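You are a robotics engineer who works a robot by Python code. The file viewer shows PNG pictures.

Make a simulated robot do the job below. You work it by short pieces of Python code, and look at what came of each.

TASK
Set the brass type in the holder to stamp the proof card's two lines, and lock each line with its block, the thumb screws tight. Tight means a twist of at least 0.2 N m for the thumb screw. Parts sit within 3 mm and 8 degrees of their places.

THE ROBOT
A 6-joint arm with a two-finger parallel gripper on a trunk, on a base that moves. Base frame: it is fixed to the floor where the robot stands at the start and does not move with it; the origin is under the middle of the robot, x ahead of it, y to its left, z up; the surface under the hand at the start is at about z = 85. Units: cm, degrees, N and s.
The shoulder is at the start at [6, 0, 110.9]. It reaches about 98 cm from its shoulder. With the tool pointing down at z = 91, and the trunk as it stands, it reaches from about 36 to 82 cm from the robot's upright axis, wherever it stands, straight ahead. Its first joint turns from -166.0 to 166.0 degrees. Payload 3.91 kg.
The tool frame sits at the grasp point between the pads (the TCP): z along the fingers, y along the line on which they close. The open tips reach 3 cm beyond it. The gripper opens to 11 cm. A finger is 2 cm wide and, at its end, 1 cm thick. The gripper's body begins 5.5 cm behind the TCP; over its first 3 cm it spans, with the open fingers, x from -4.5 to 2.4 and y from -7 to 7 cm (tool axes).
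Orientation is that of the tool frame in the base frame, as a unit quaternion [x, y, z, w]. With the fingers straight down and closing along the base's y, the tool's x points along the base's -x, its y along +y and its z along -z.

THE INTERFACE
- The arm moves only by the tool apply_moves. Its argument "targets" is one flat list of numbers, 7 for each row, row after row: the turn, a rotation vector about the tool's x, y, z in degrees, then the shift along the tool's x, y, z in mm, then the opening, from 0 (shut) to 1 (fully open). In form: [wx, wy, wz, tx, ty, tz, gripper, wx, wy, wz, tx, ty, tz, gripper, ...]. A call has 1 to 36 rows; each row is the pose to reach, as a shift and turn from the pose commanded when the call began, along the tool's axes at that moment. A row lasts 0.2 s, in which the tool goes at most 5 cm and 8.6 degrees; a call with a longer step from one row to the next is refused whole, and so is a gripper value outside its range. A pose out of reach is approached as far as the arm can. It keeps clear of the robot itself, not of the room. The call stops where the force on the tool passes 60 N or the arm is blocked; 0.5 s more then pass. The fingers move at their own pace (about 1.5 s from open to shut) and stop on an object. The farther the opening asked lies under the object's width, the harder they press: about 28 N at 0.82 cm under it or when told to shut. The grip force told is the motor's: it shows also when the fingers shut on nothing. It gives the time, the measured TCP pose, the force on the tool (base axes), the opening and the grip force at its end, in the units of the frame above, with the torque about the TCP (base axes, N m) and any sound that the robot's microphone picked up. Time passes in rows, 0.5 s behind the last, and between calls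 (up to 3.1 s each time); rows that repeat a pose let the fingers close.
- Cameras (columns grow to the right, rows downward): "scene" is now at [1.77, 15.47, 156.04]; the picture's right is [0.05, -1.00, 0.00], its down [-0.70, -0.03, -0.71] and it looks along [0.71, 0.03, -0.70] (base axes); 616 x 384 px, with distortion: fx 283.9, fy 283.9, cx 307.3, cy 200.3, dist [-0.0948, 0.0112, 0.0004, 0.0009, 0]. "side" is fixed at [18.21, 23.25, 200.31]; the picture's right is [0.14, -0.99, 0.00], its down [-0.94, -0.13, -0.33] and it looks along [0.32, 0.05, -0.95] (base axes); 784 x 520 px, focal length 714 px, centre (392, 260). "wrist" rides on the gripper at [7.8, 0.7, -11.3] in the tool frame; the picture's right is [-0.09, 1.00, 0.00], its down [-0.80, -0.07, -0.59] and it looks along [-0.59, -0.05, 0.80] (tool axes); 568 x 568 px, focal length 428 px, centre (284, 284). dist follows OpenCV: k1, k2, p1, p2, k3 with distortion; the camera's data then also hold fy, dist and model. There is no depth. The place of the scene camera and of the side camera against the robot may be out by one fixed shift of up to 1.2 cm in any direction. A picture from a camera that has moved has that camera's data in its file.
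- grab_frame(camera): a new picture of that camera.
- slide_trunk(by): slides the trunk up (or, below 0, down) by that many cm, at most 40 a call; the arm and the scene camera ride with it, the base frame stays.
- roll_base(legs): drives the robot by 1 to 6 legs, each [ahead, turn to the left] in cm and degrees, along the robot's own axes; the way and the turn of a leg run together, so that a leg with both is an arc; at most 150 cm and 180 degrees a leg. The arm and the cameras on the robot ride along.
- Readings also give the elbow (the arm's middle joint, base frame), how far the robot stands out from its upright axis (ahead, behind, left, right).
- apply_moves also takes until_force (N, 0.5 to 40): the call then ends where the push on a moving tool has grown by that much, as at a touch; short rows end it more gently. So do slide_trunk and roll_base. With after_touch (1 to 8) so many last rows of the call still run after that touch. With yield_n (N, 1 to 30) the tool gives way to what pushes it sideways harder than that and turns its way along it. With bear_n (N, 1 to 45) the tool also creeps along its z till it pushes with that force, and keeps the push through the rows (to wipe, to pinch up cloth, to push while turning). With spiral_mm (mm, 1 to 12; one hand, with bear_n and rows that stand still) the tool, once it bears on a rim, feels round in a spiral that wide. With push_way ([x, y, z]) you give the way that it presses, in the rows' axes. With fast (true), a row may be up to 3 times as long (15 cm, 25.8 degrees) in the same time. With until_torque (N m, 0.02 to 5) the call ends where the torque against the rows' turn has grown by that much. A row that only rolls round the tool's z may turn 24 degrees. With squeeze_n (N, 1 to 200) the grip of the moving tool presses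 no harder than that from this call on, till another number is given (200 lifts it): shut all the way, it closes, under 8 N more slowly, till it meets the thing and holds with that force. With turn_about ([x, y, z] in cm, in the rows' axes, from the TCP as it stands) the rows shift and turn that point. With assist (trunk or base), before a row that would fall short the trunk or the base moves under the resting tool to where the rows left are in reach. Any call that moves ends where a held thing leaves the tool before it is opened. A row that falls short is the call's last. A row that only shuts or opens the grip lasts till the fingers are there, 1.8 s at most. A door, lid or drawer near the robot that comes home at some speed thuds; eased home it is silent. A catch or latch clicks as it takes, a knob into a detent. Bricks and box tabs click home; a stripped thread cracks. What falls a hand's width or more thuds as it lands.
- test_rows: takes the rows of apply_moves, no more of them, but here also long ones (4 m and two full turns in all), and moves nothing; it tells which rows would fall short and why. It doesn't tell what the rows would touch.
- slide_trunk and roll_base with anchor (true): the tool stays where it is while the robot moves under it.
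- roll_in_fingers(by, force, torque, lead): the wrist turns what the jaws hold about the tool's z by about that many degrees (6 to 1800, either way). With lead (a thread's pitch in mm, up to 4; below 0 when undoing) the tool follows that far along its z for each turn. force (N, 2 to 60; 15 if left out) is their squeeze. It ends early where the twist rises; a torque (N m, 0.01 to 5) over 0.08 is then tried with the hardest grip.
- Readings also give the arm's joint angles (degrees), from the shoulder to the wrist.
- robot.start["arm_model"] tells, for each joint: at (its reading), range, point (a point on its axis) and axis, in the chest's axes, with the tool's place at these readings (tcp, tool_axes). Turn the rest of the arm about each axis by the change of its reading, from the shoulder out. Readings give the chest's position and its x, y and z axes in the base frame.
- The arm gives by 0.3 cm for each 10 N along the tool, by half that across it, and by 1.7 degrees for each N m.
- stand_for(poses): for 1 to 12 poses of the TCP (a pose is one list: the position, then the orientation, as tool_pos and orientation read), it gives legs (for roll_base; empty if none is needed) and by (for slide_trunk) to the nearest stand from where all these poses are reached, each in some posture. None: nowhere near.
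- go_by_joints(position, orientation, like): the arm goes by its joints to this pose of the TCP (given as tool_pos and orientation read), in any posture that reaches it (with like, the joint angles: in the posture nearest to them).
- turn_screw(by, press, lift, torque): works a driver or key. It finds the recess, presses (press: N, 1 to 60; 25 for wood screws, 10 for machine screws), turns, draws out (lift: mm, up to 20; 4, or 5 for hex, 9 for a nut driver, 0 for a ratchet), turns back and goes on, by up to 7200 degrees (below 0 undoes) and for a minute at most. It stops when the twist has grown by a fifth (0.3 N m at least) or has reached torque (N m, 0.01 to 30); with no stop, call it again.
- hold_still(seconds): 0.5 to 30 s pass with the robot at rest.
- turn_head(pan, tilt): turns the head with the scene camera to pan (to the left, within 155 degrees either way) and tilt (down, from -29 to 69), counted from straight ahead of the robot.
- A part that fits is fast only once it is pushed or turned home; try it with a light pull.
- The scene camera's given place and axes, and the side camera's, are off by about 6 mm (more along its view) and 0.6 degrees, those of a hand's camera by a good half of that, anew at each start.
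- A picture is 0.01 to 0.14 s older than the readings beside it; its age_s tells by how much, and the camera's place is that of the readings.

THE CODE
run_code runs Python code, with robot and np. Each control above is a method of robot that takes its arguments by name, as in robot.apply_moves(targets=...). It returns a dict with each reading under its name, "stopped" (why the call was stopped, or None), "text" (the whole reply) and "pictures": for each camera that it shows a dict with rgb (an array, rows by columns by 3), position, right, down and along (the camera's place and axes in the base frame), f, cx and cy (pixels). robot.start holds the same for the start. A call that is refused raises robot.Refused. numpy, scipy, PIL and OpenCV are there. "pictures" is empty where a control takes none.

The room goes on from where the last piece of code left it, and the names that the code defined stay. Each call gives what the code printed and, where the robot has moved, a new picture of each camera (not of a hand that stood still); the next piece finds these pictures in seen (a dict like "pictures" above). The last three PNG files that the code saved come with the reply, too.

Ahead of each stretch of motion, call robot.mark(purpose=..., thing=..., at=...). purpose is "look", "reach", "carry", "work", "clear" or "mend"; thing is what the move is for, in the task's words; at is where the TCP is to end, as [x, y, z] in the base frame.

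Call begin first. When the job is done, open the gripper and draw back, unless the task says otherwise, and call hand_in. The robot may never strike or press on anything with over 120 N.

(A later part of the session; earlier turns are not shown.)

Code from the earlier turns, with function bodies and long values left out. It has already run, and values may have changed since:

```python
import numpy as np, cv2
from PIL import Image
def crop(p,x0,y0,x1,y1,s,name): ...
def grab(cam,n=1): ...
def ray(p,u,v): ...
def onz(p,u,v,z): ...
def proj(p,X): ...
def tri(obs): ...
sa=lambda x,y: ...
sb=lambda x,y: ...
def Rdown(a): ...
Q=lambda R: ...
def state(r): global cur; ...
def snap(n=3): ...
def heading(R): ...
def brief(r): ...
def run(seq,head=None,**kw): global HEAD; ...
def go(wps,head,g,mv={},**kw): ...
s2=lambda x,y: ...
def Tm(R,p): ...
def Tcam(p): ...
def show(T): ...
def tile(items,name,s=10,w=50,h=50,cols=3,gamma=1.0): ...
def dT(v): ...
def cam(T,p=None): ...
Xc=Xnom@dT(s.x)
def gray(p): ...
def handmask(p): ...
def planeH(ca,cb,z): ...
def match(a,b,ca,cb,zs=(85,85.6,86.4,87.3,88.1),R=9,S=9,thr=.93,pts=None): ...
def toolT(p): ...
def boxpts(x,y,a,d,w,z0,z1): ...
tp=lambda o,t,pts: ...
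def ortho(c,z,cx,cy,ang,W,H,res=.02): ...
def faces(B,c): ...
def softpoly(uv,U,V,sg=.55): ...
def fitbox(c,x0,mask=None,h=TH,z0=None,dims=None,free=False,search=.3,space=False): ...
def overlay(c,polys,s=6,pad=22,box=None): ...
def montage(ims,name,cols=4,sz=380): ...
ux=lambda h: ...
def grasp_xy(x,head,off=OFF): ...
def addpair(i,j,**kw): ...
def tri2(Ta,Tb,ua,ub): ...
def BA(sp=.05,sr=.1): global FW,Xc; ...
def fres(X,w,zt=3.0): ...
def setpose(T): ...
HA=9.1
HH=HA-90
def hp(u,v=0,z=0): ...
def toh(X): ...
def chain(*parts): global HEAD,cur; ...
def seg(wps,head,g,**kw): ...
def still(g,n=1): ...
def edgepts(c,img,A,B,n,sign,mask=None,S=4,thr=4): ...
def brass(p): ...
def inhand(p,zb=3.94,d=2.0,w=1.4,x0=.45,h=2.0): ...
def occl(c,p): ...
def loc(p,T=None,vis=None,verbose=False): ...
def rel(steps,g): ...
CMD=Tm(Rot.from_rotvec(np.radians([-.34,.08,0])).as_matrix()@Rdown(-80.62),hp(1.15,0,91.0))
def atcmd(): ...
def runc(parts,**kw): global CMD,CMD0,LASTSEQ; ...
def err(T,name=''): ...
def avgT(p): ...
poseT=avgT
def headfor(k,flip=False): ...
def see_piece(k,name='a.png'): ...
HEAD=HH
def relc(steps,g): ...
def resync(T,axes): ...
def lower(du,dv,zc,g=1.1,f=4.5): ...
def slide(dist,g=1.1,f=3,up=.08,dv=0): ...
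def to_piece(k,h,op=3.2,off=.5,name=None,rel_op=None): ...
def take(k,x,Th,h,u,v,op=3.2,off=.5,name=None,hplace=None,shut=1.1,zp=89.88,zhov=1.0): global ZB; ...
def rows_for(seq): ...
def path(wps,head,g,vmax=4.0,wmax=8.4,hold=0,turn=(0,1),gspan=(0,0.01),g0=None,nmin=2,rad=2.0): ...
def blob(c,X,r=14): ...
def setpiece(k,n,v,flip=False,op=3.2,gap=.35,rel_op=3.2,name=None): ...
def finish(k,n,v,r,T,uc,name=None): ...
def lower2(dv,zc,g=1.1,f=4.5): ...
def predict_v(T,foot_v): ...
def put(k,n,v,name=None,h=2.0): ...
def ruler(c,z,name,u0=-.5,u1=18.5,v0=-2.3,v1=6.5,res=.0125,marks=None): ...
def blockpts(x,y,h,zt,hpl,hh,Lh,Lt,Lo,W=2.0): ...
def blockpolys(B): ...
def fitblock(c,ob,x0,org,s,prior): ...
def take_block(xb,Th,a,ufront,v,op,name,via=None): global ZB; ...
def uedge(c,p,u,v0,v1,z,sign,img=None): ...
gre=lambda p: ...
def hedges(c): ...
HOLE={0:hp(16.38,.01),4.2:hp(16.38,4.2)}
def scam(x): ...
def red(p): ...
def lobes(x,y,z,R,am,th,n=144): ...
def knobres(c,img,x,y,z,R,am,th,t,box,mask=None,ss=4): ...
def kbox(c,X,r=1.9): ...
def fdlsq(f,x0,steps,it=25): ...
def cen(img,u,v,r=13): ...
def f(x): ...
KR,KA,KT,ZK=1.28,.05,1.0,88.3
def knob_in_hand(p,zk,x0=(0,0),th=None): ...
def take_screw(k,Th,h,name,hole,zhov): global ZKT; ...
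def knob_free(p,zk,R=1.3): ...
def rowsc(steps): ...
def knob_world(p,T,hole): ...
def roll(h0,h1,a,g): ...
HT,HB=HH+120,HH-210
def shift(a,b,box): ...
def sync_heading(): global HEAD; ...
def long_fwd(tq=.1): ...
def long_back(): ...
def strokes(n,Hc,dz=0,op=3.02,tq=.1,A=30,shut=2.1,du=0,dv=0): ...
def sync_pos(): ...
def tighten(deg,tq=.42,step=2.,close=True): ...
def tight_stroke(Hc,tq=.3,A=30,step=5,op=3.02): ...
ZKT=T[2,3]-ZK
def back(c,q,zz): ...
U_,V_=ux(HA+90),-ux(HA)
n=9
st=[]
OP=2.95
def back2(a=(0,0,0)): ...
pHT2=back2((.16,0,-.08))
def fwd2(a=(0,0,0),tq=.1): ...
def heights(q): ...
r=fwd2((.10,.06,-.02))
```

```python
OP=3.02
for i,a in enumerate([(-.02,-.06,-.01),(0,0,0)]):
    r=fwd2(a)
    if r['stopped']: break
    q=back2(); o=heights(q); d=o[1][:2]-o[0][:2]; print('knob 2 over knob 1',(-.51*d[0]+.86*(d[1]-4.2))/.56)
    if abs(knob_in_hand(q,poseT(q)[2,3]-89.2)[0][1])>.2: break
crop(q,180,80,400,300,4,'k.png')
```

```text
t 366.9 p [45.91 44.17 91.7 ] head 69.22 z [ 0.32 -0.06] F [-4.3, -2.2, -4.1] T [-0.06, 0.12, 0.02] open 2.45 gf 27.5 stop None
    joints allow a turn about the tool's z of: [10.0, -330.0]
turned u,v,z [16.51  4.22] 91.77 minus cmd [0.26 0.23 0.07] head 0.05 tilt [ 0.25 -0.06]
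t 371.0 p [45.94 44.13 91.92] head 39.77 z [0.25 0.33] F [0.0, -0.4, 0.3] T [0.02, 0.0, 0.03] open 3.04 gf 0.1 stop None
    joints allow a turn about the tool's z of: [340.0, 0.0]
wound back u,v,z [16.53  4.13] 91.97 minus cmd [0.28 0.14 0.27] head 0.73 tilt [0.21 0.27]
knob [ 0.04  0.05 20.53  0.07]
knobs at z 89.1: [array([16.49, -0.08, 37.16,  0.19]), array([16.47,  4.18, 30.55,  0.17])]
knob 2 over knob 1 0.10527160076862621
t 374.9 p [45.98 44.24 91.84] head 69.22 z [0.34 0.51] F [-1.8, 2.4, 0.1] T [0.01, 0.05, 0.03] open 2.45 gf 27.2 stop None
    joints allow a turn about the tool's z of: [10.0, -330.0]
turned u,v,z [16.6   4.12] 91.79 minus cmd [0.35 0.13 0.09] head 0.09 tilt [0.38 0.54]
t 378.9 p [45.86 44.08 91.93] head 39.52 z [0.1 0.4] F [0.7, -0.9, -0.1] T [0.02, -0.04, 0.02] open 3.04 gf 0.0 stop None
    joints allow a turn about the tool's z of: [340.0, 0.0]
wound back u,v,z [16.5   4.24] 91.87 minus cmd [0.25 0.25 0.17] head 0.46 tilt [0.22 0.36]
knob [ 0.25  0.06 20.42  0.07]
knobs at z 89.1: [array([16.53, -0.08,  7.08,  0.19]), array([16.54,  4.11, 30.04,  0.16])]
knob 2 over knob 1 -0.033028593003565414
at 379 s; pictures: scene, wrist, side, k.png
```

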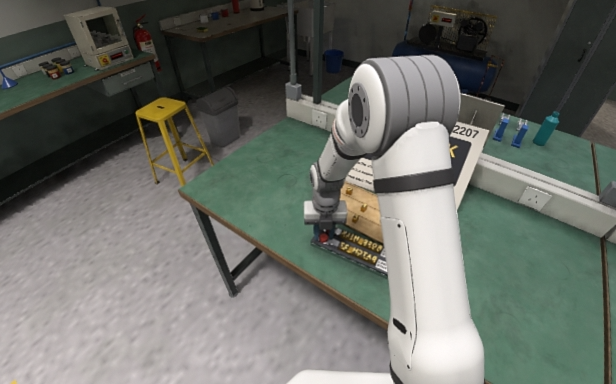

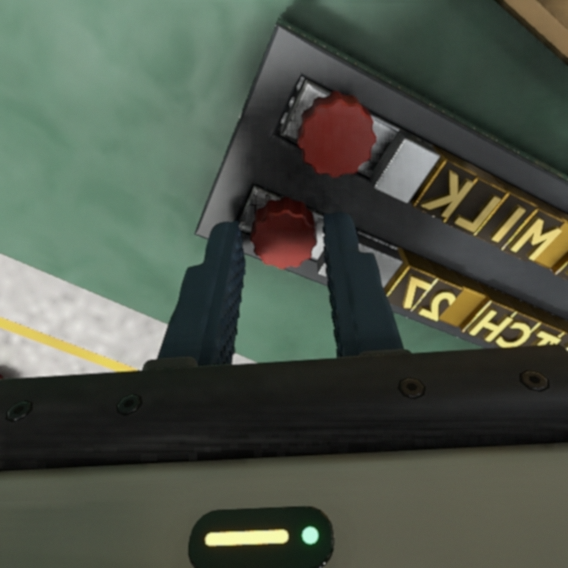

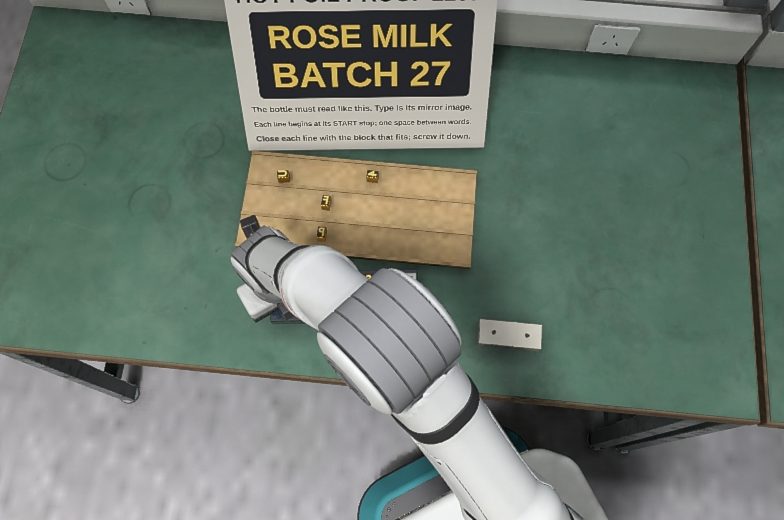

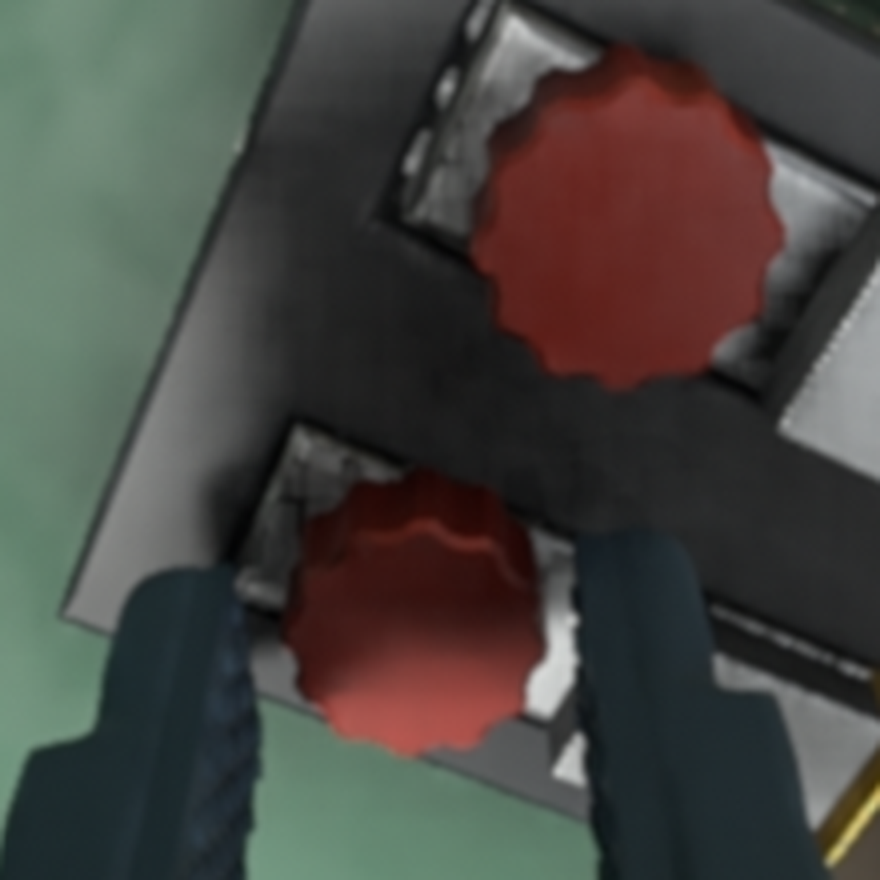

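```python
r=fwd2((0,0,0))
q=snap(5); Tq=poseT(q); err(Tq,'now'); print('knob',knob_in_hand(q,Tq[2,3]-89.1)[0],HEAD)
crop(q,170,120,400,330,4,'k.png')
```

```text
t 382.1 p [45.9  44.04 91.88] head -165.86 z [0.43 0.28] F [0.7, -0.8, -0.1] T [0.06, 0.02, -0.06] open 2.45 gf 27.4 stop stopped in row 12: the torque grew by the amount asked; the commanded pose is now the measured one
    joints allow a turn about the tool's z of: [130.0, -210.0]
    stopped in row 12: the torque grew by the amount asked; the commanded pose is now the measured one
heading -165.8369025537777
now u,v,z [16.42  4.15] 91.85 minus cmd [0.16 0.16 0.15] head 0.00 tilt [0.44 0.37]
knob [ 0.08  0.   28.26  0.13] -165.8369025537777
at 382 s; pictures: scene, wrist, side, k.png
```

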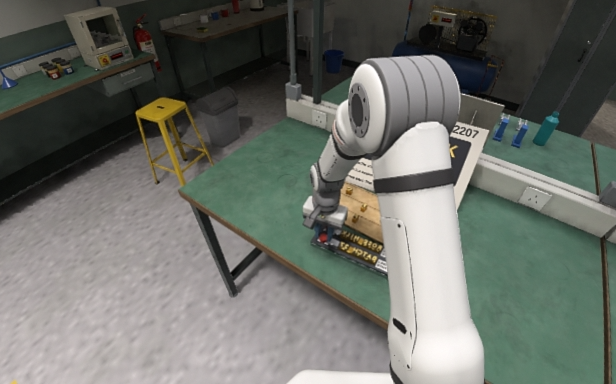

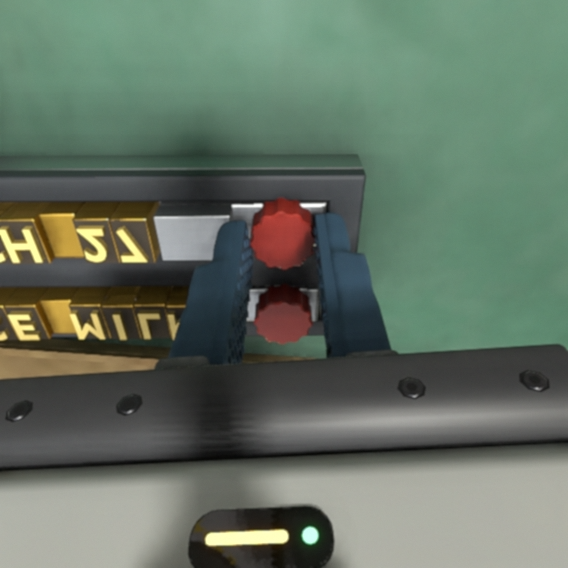

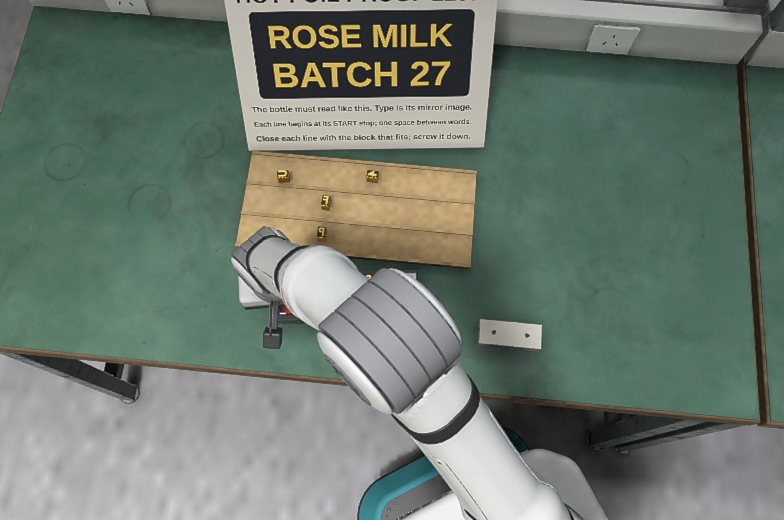

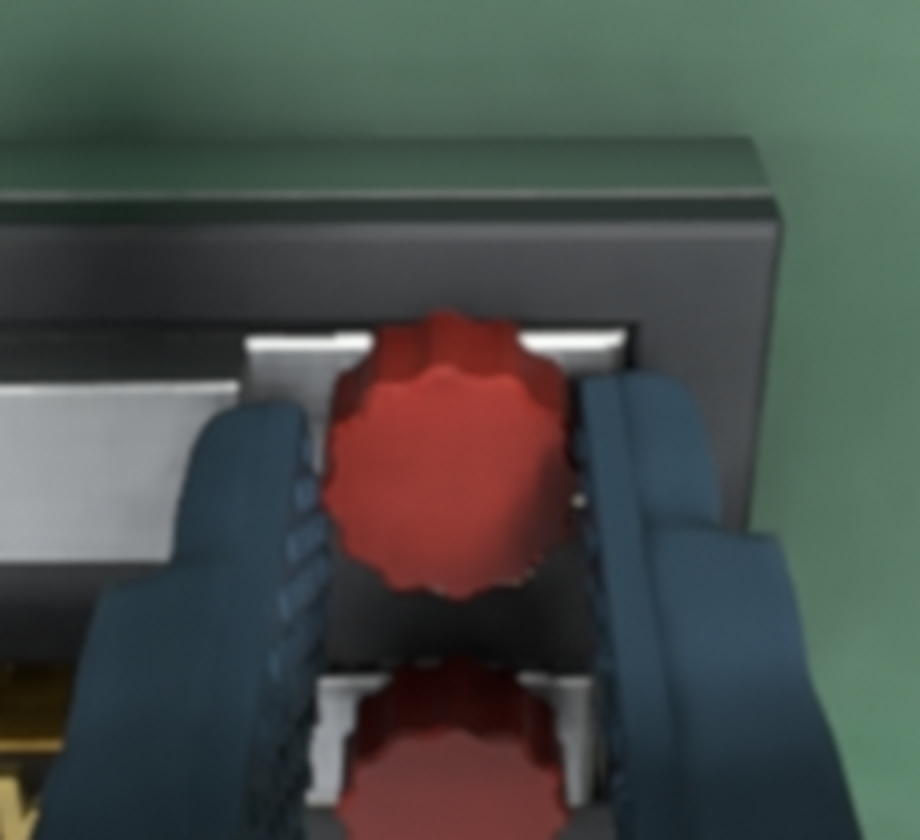

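```python
sync_pos(); h0=HEAD; hs=-242.6; a=(0,.02,-.68)
robot.mark(purpose='work',thing='thumb screw of line 2',at=(HOLE[4.2]+[0,0,91.2]).tolist())
st=[(0,0,0,h0,2.98)]+roll(h0,hs,(0,0,0),2.98)+[(0,.01,-.35,hs,2.98),(*a,hs,2.98)]
r=runc([rowsc(st)],until_force=5)
q=snap(5); Tq=poseT(q); err(Tq,'deep'); print('knob',knob_in_hand(q,Tq[2,3]-89.07)[0],HEAD)
crop(q,170,120,400,330,4,'k.png')
```

```text
t 384.0 p [45.9  43.97 91.17] head 117.58 z [0.22 0.14] F [0.4, 0.4, 0.3] T [-0.01, 0.02, -0.01] open 2.95 gf 0.1 stop None
    joints allow a turn about the tool's z of: [50.0, -280.0]
deep u,v,z [16.38  4.23] 91.24 minus cmd [-0.03  0.05  0.08] head 0.14 tilt [0.27 0.1 ]
knob [ 0.01 -0.03 15.16  0.11] -242.6
at 384 s; pictures: scene, wrist, side, k.png
```

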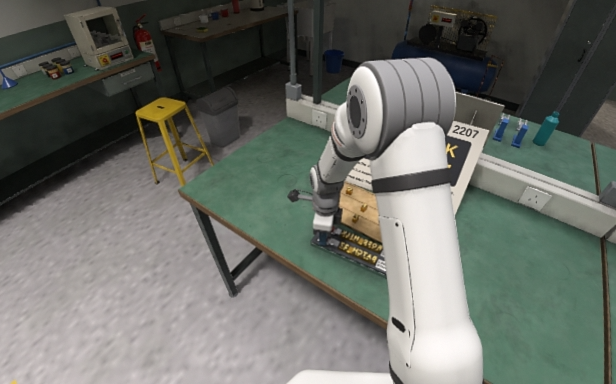

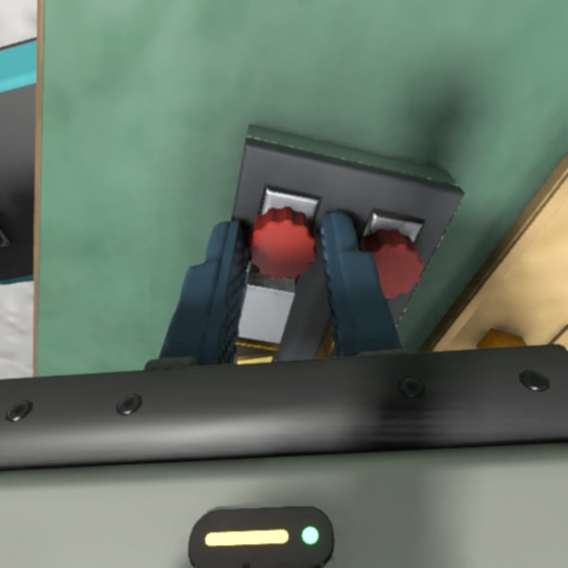

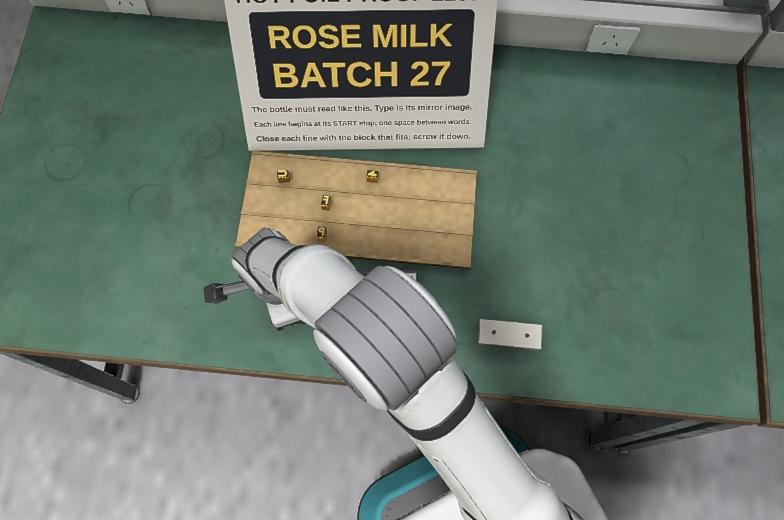

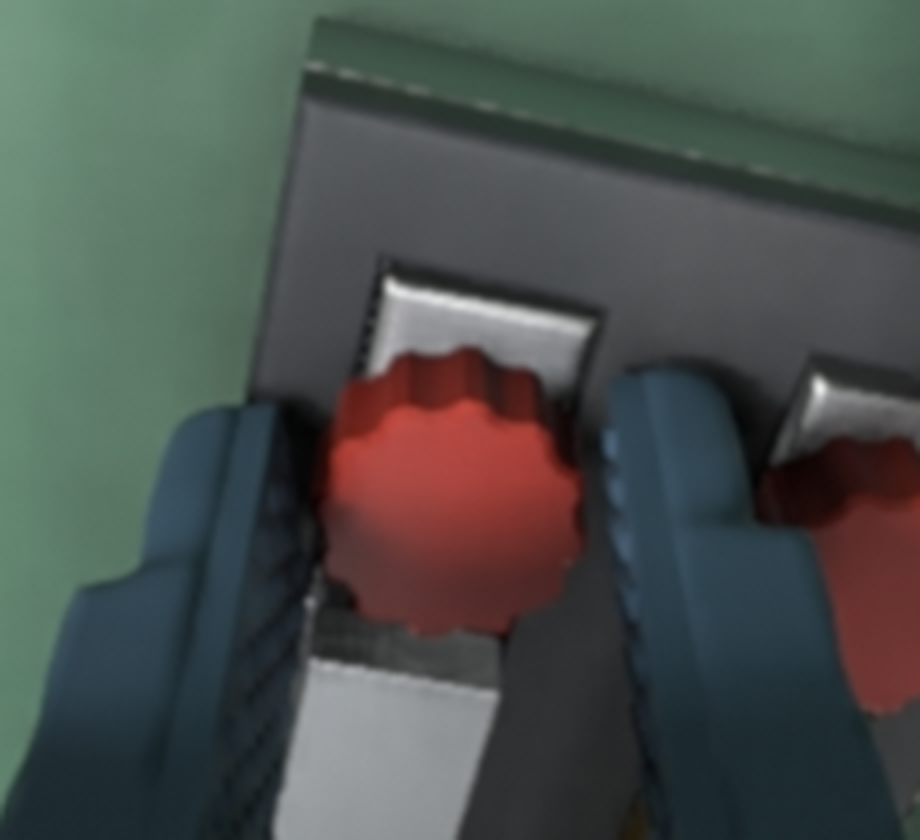

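```python
z=(0,0,0)
r=runc([rowsc([(*z,hs,1.4)]+[(*z,hs-4*k,1.4) for k in range(1,13)]+[(*z,hs-48,1.4)]*2)],until_torque=.33)
if r['stopped']: print('heading',sync_heading()); sync_pos()
q=snap(5); Tq=poseT(q); err(Tq,'tight'); print('knob',knob_in_hand(q,Tq[2,3]-89.07)[0],HEAD,r['ft_torque'])
crop(q,170,120,400,330,4,'k.png')
```

```text
t 389.0 p [45.88 43.96 91.15] head 70.05 z [0.44 0.17] F [3.1, 0.6, 1.0] T [0.09, -0.04, 0.13] open 2.45 gf 28.0 stop None
    mean force: [2.14, 0.89, 0.25]
    joints allow a turn about the tool's z of: [10.0, -330.0]
tight u,v,z [16.4   4.19] 91.11 minus cmd [-0.02  0.02 -0.06] head 0.54 tilt [0.49 0.21]
knob [ 0.12  0.02 16.23  0.07] -290.6 [0.09, -0.04, 0.13]
at 389 s; pictures: scene, wrist, side, k.png
```

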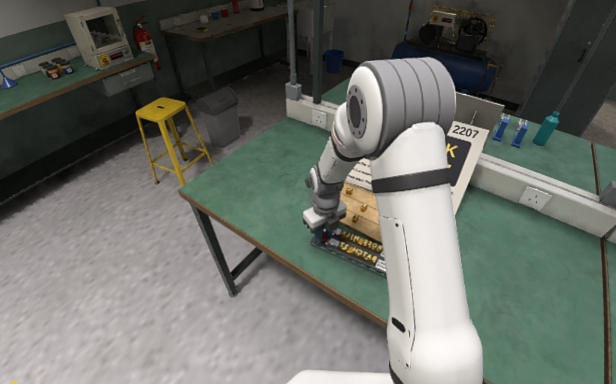

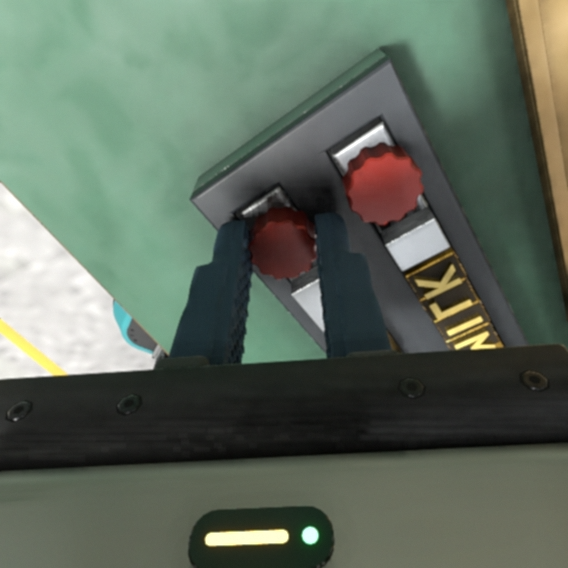

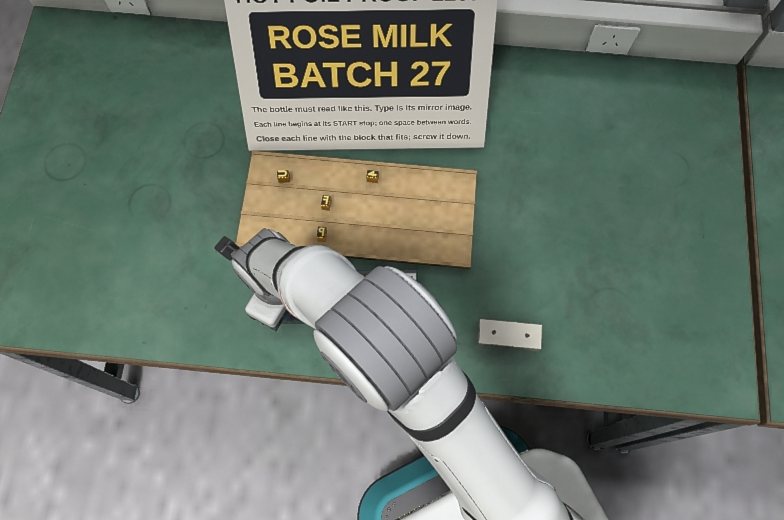

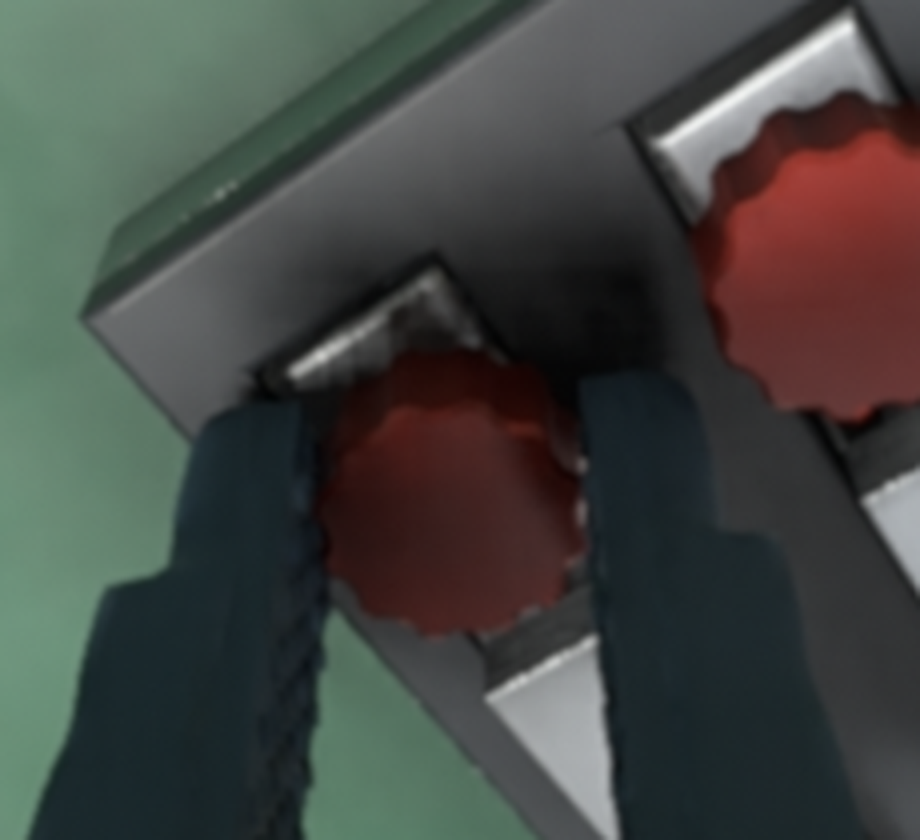

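```python
hs=-230.6
r=runc([rowsc([(*z,HEAD,2.98)]+roll(HEAD,hs,z,2.98)+[(*z,hs,1.4)]+[(*z,hs-4*k,1.4) for k in range(1,10)]+[(*z,hs-36-2*k,1.4) for k in range(1,8)]+[(*z,hs-50,1.4)]*2)],until_torque=.42)
if r['stopped']: print('heading',sync_heading()); sync_pos()
q=snap(5); Tq=poseT(q); err(Tq,'tight'); print('knob',knob_in_hand(q,Tq[2,3]-89.07)[0],HEAD,r['ft_torque'])
crop(q,170,120,400,330,4,'k.png')
```

```text
t 394.6 p [45.89 43.97 91.21] head 79.86 z [0.34 0.13] F [1.2, 1.1, 2.3] T [0.03, -0.01, 0.32] open 2.42 gf 28.1 stop None
    mean force: [2.1, 0.91, 3.02]
    joints allow a turn about the tool's z of: [20.0, -320.0]
tight u,v,z [16.4   4.15] 91.17 minus cmd [-0.02 -0.02 -0.  ] head 0.39 tilt [0.4  0.08]
knob [ 0.1   0.02 22.84  0.14] -280.6 [0.03, -0.01, 0.32]
at 395 s; pictures: scene, wrist, side, k.png
```

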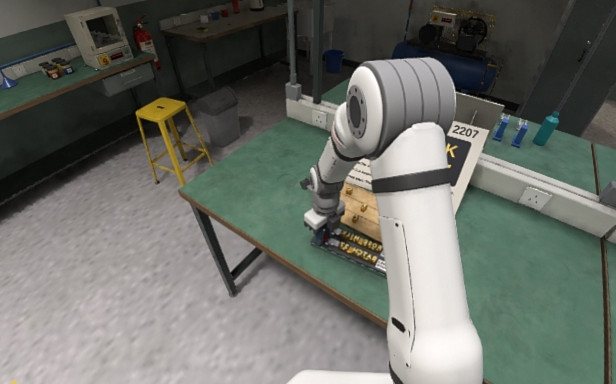

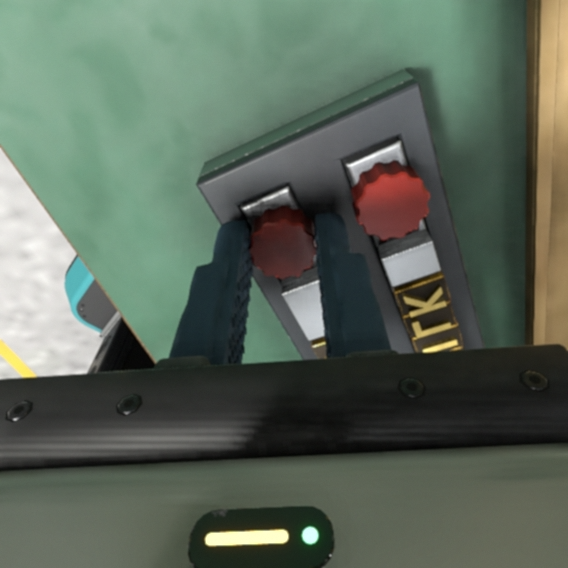

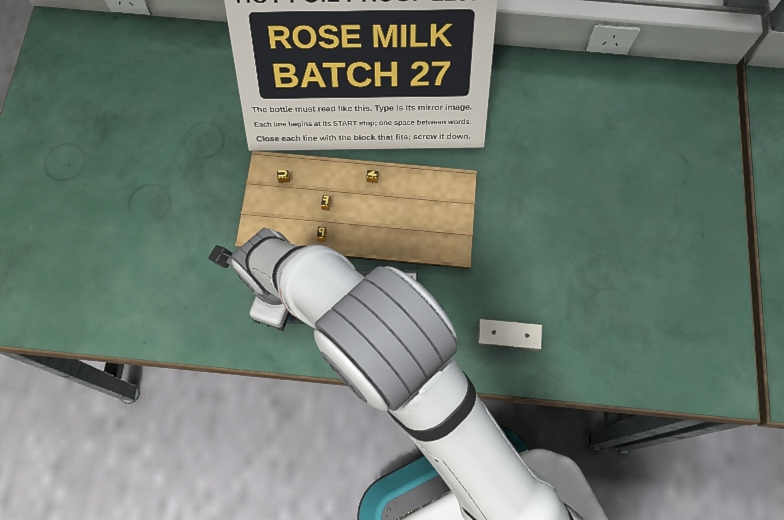

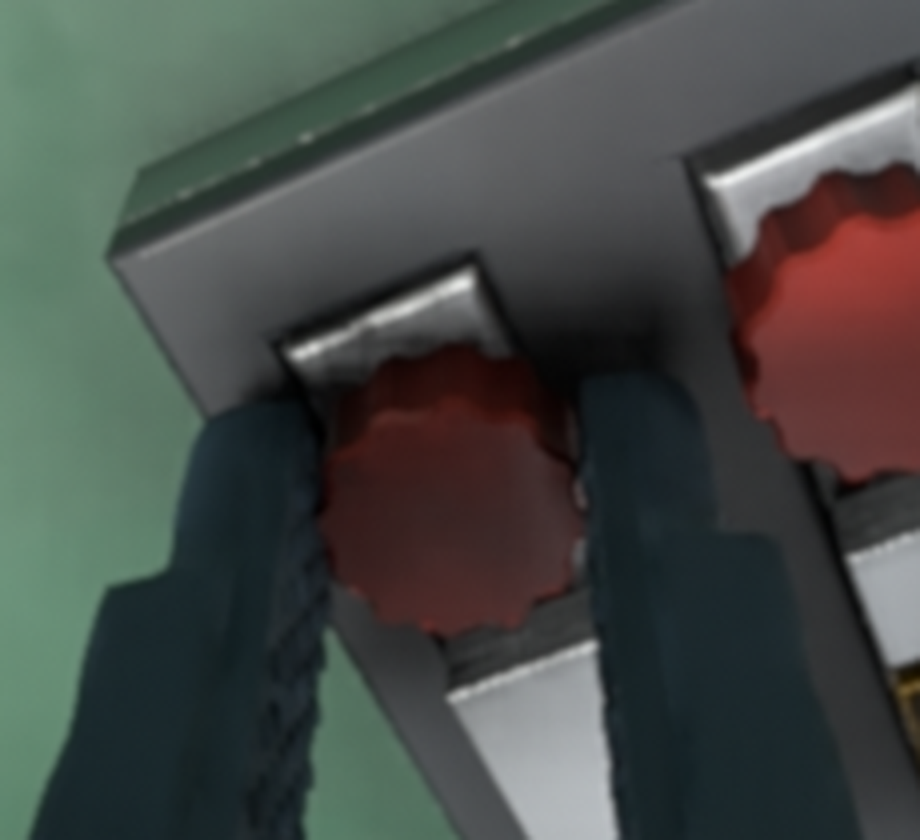

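```python
end=hp(8,8,106)
robot.mark(purpose='clear',thing='thumb screw of line 2',at=end.tolist())
g=CMD[:3,3]*[1,1,0]
runc([still(2.98,1),seg([g+[0,0,98.5],end],-170.9,8.0,vmax=3.5,turn=(.28,1),rad=3,g0=2.98,gspan=(.3,1))])
p=snap(6); s=grab('side',5)
Image.fromarray(p['rgb']).save('w.png'); crop(p,70,90,500,300,3,'k.png')
```

```text
t 398.8 p [ 43.31  34.93 105.89] head -170.94 z [0.53 0.62] F [0.5, -0.4, 0.4] T [-0.01, -0.01, -0.02] open 7.96 gf 0.1 stop None
    joints allow a turn about the tool's z of: [130.0, -210.0]
at 399 s; pictures: scene, wrist, side, w.png, k.png
```

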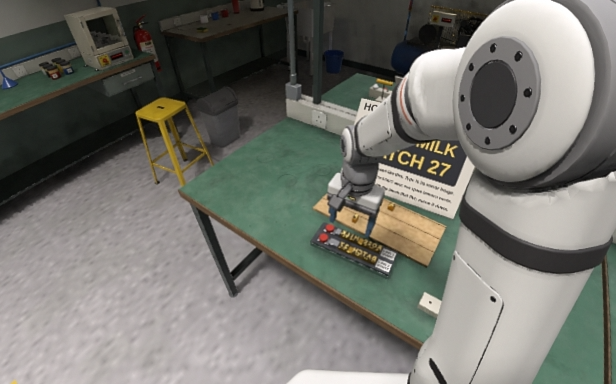

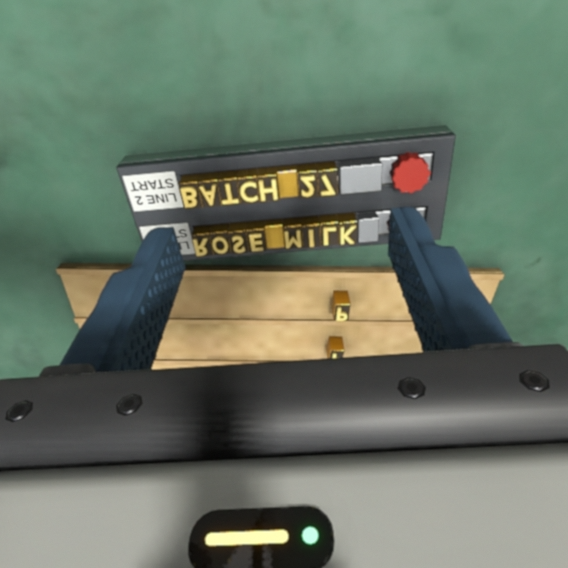

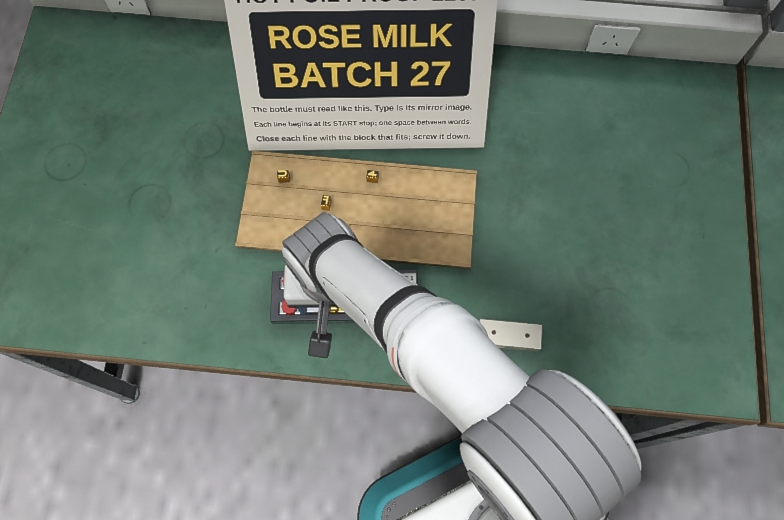

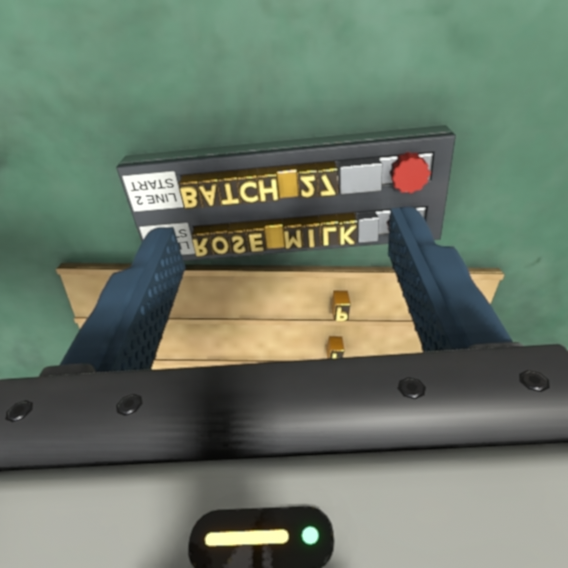

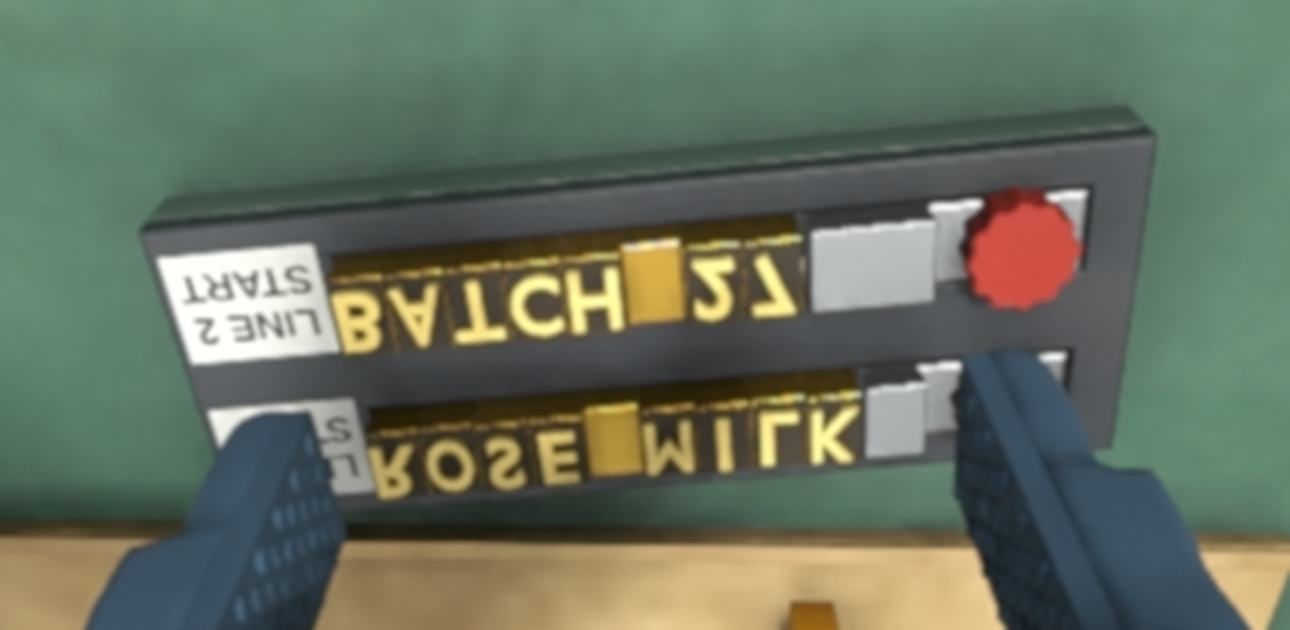

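```python
from PIL import ImageOps
ImageOps.flip(Image.open('k.png')).save('proof.png')
sc=grab('scene',6); crop(sc,295,185,455,285,7,'sc.png')
```

```text
at 399 s; pictures: proof.png, sc.png
```

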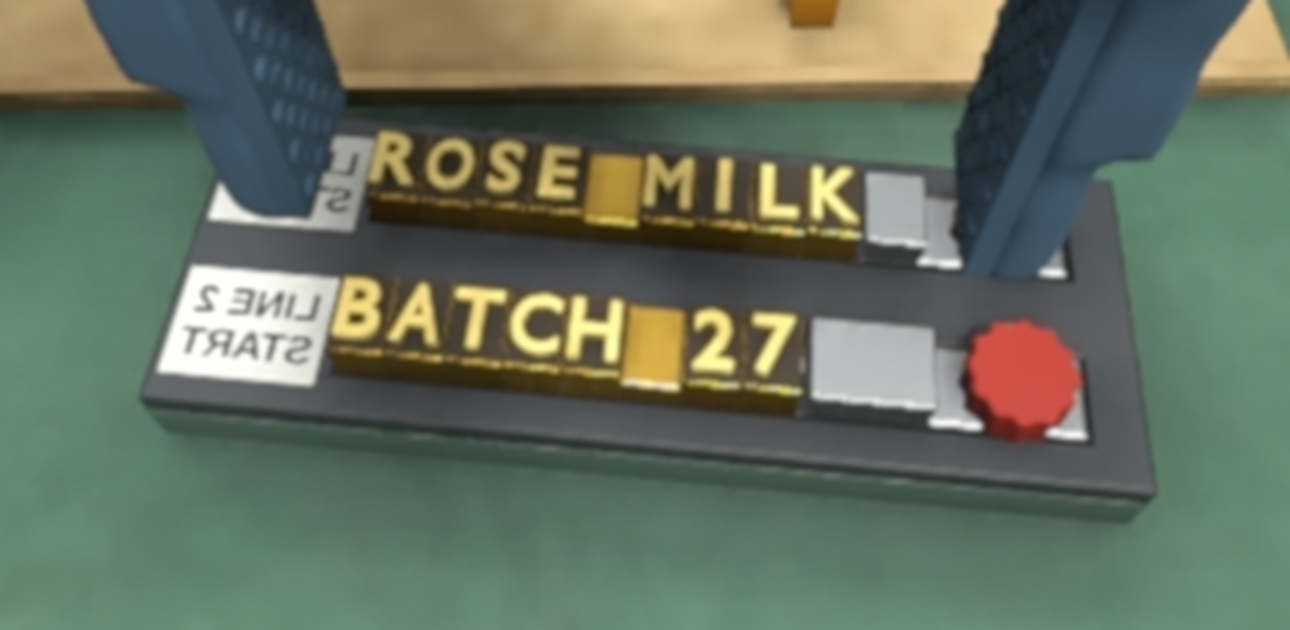

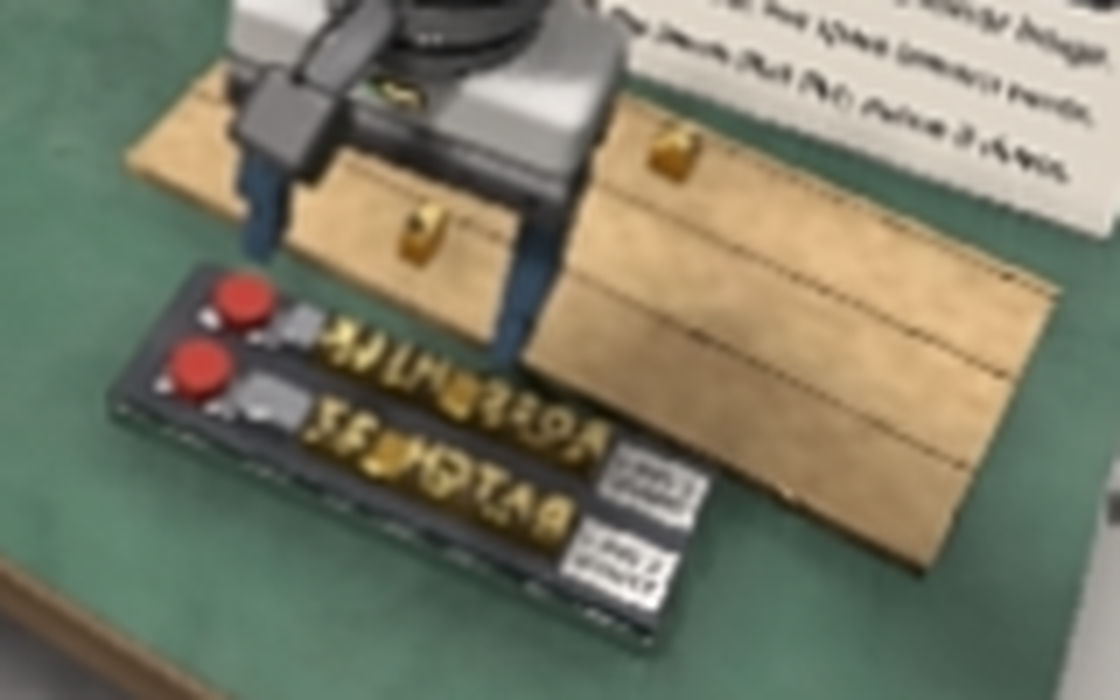

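Request:
hand_in()

```text
Handed in.
```

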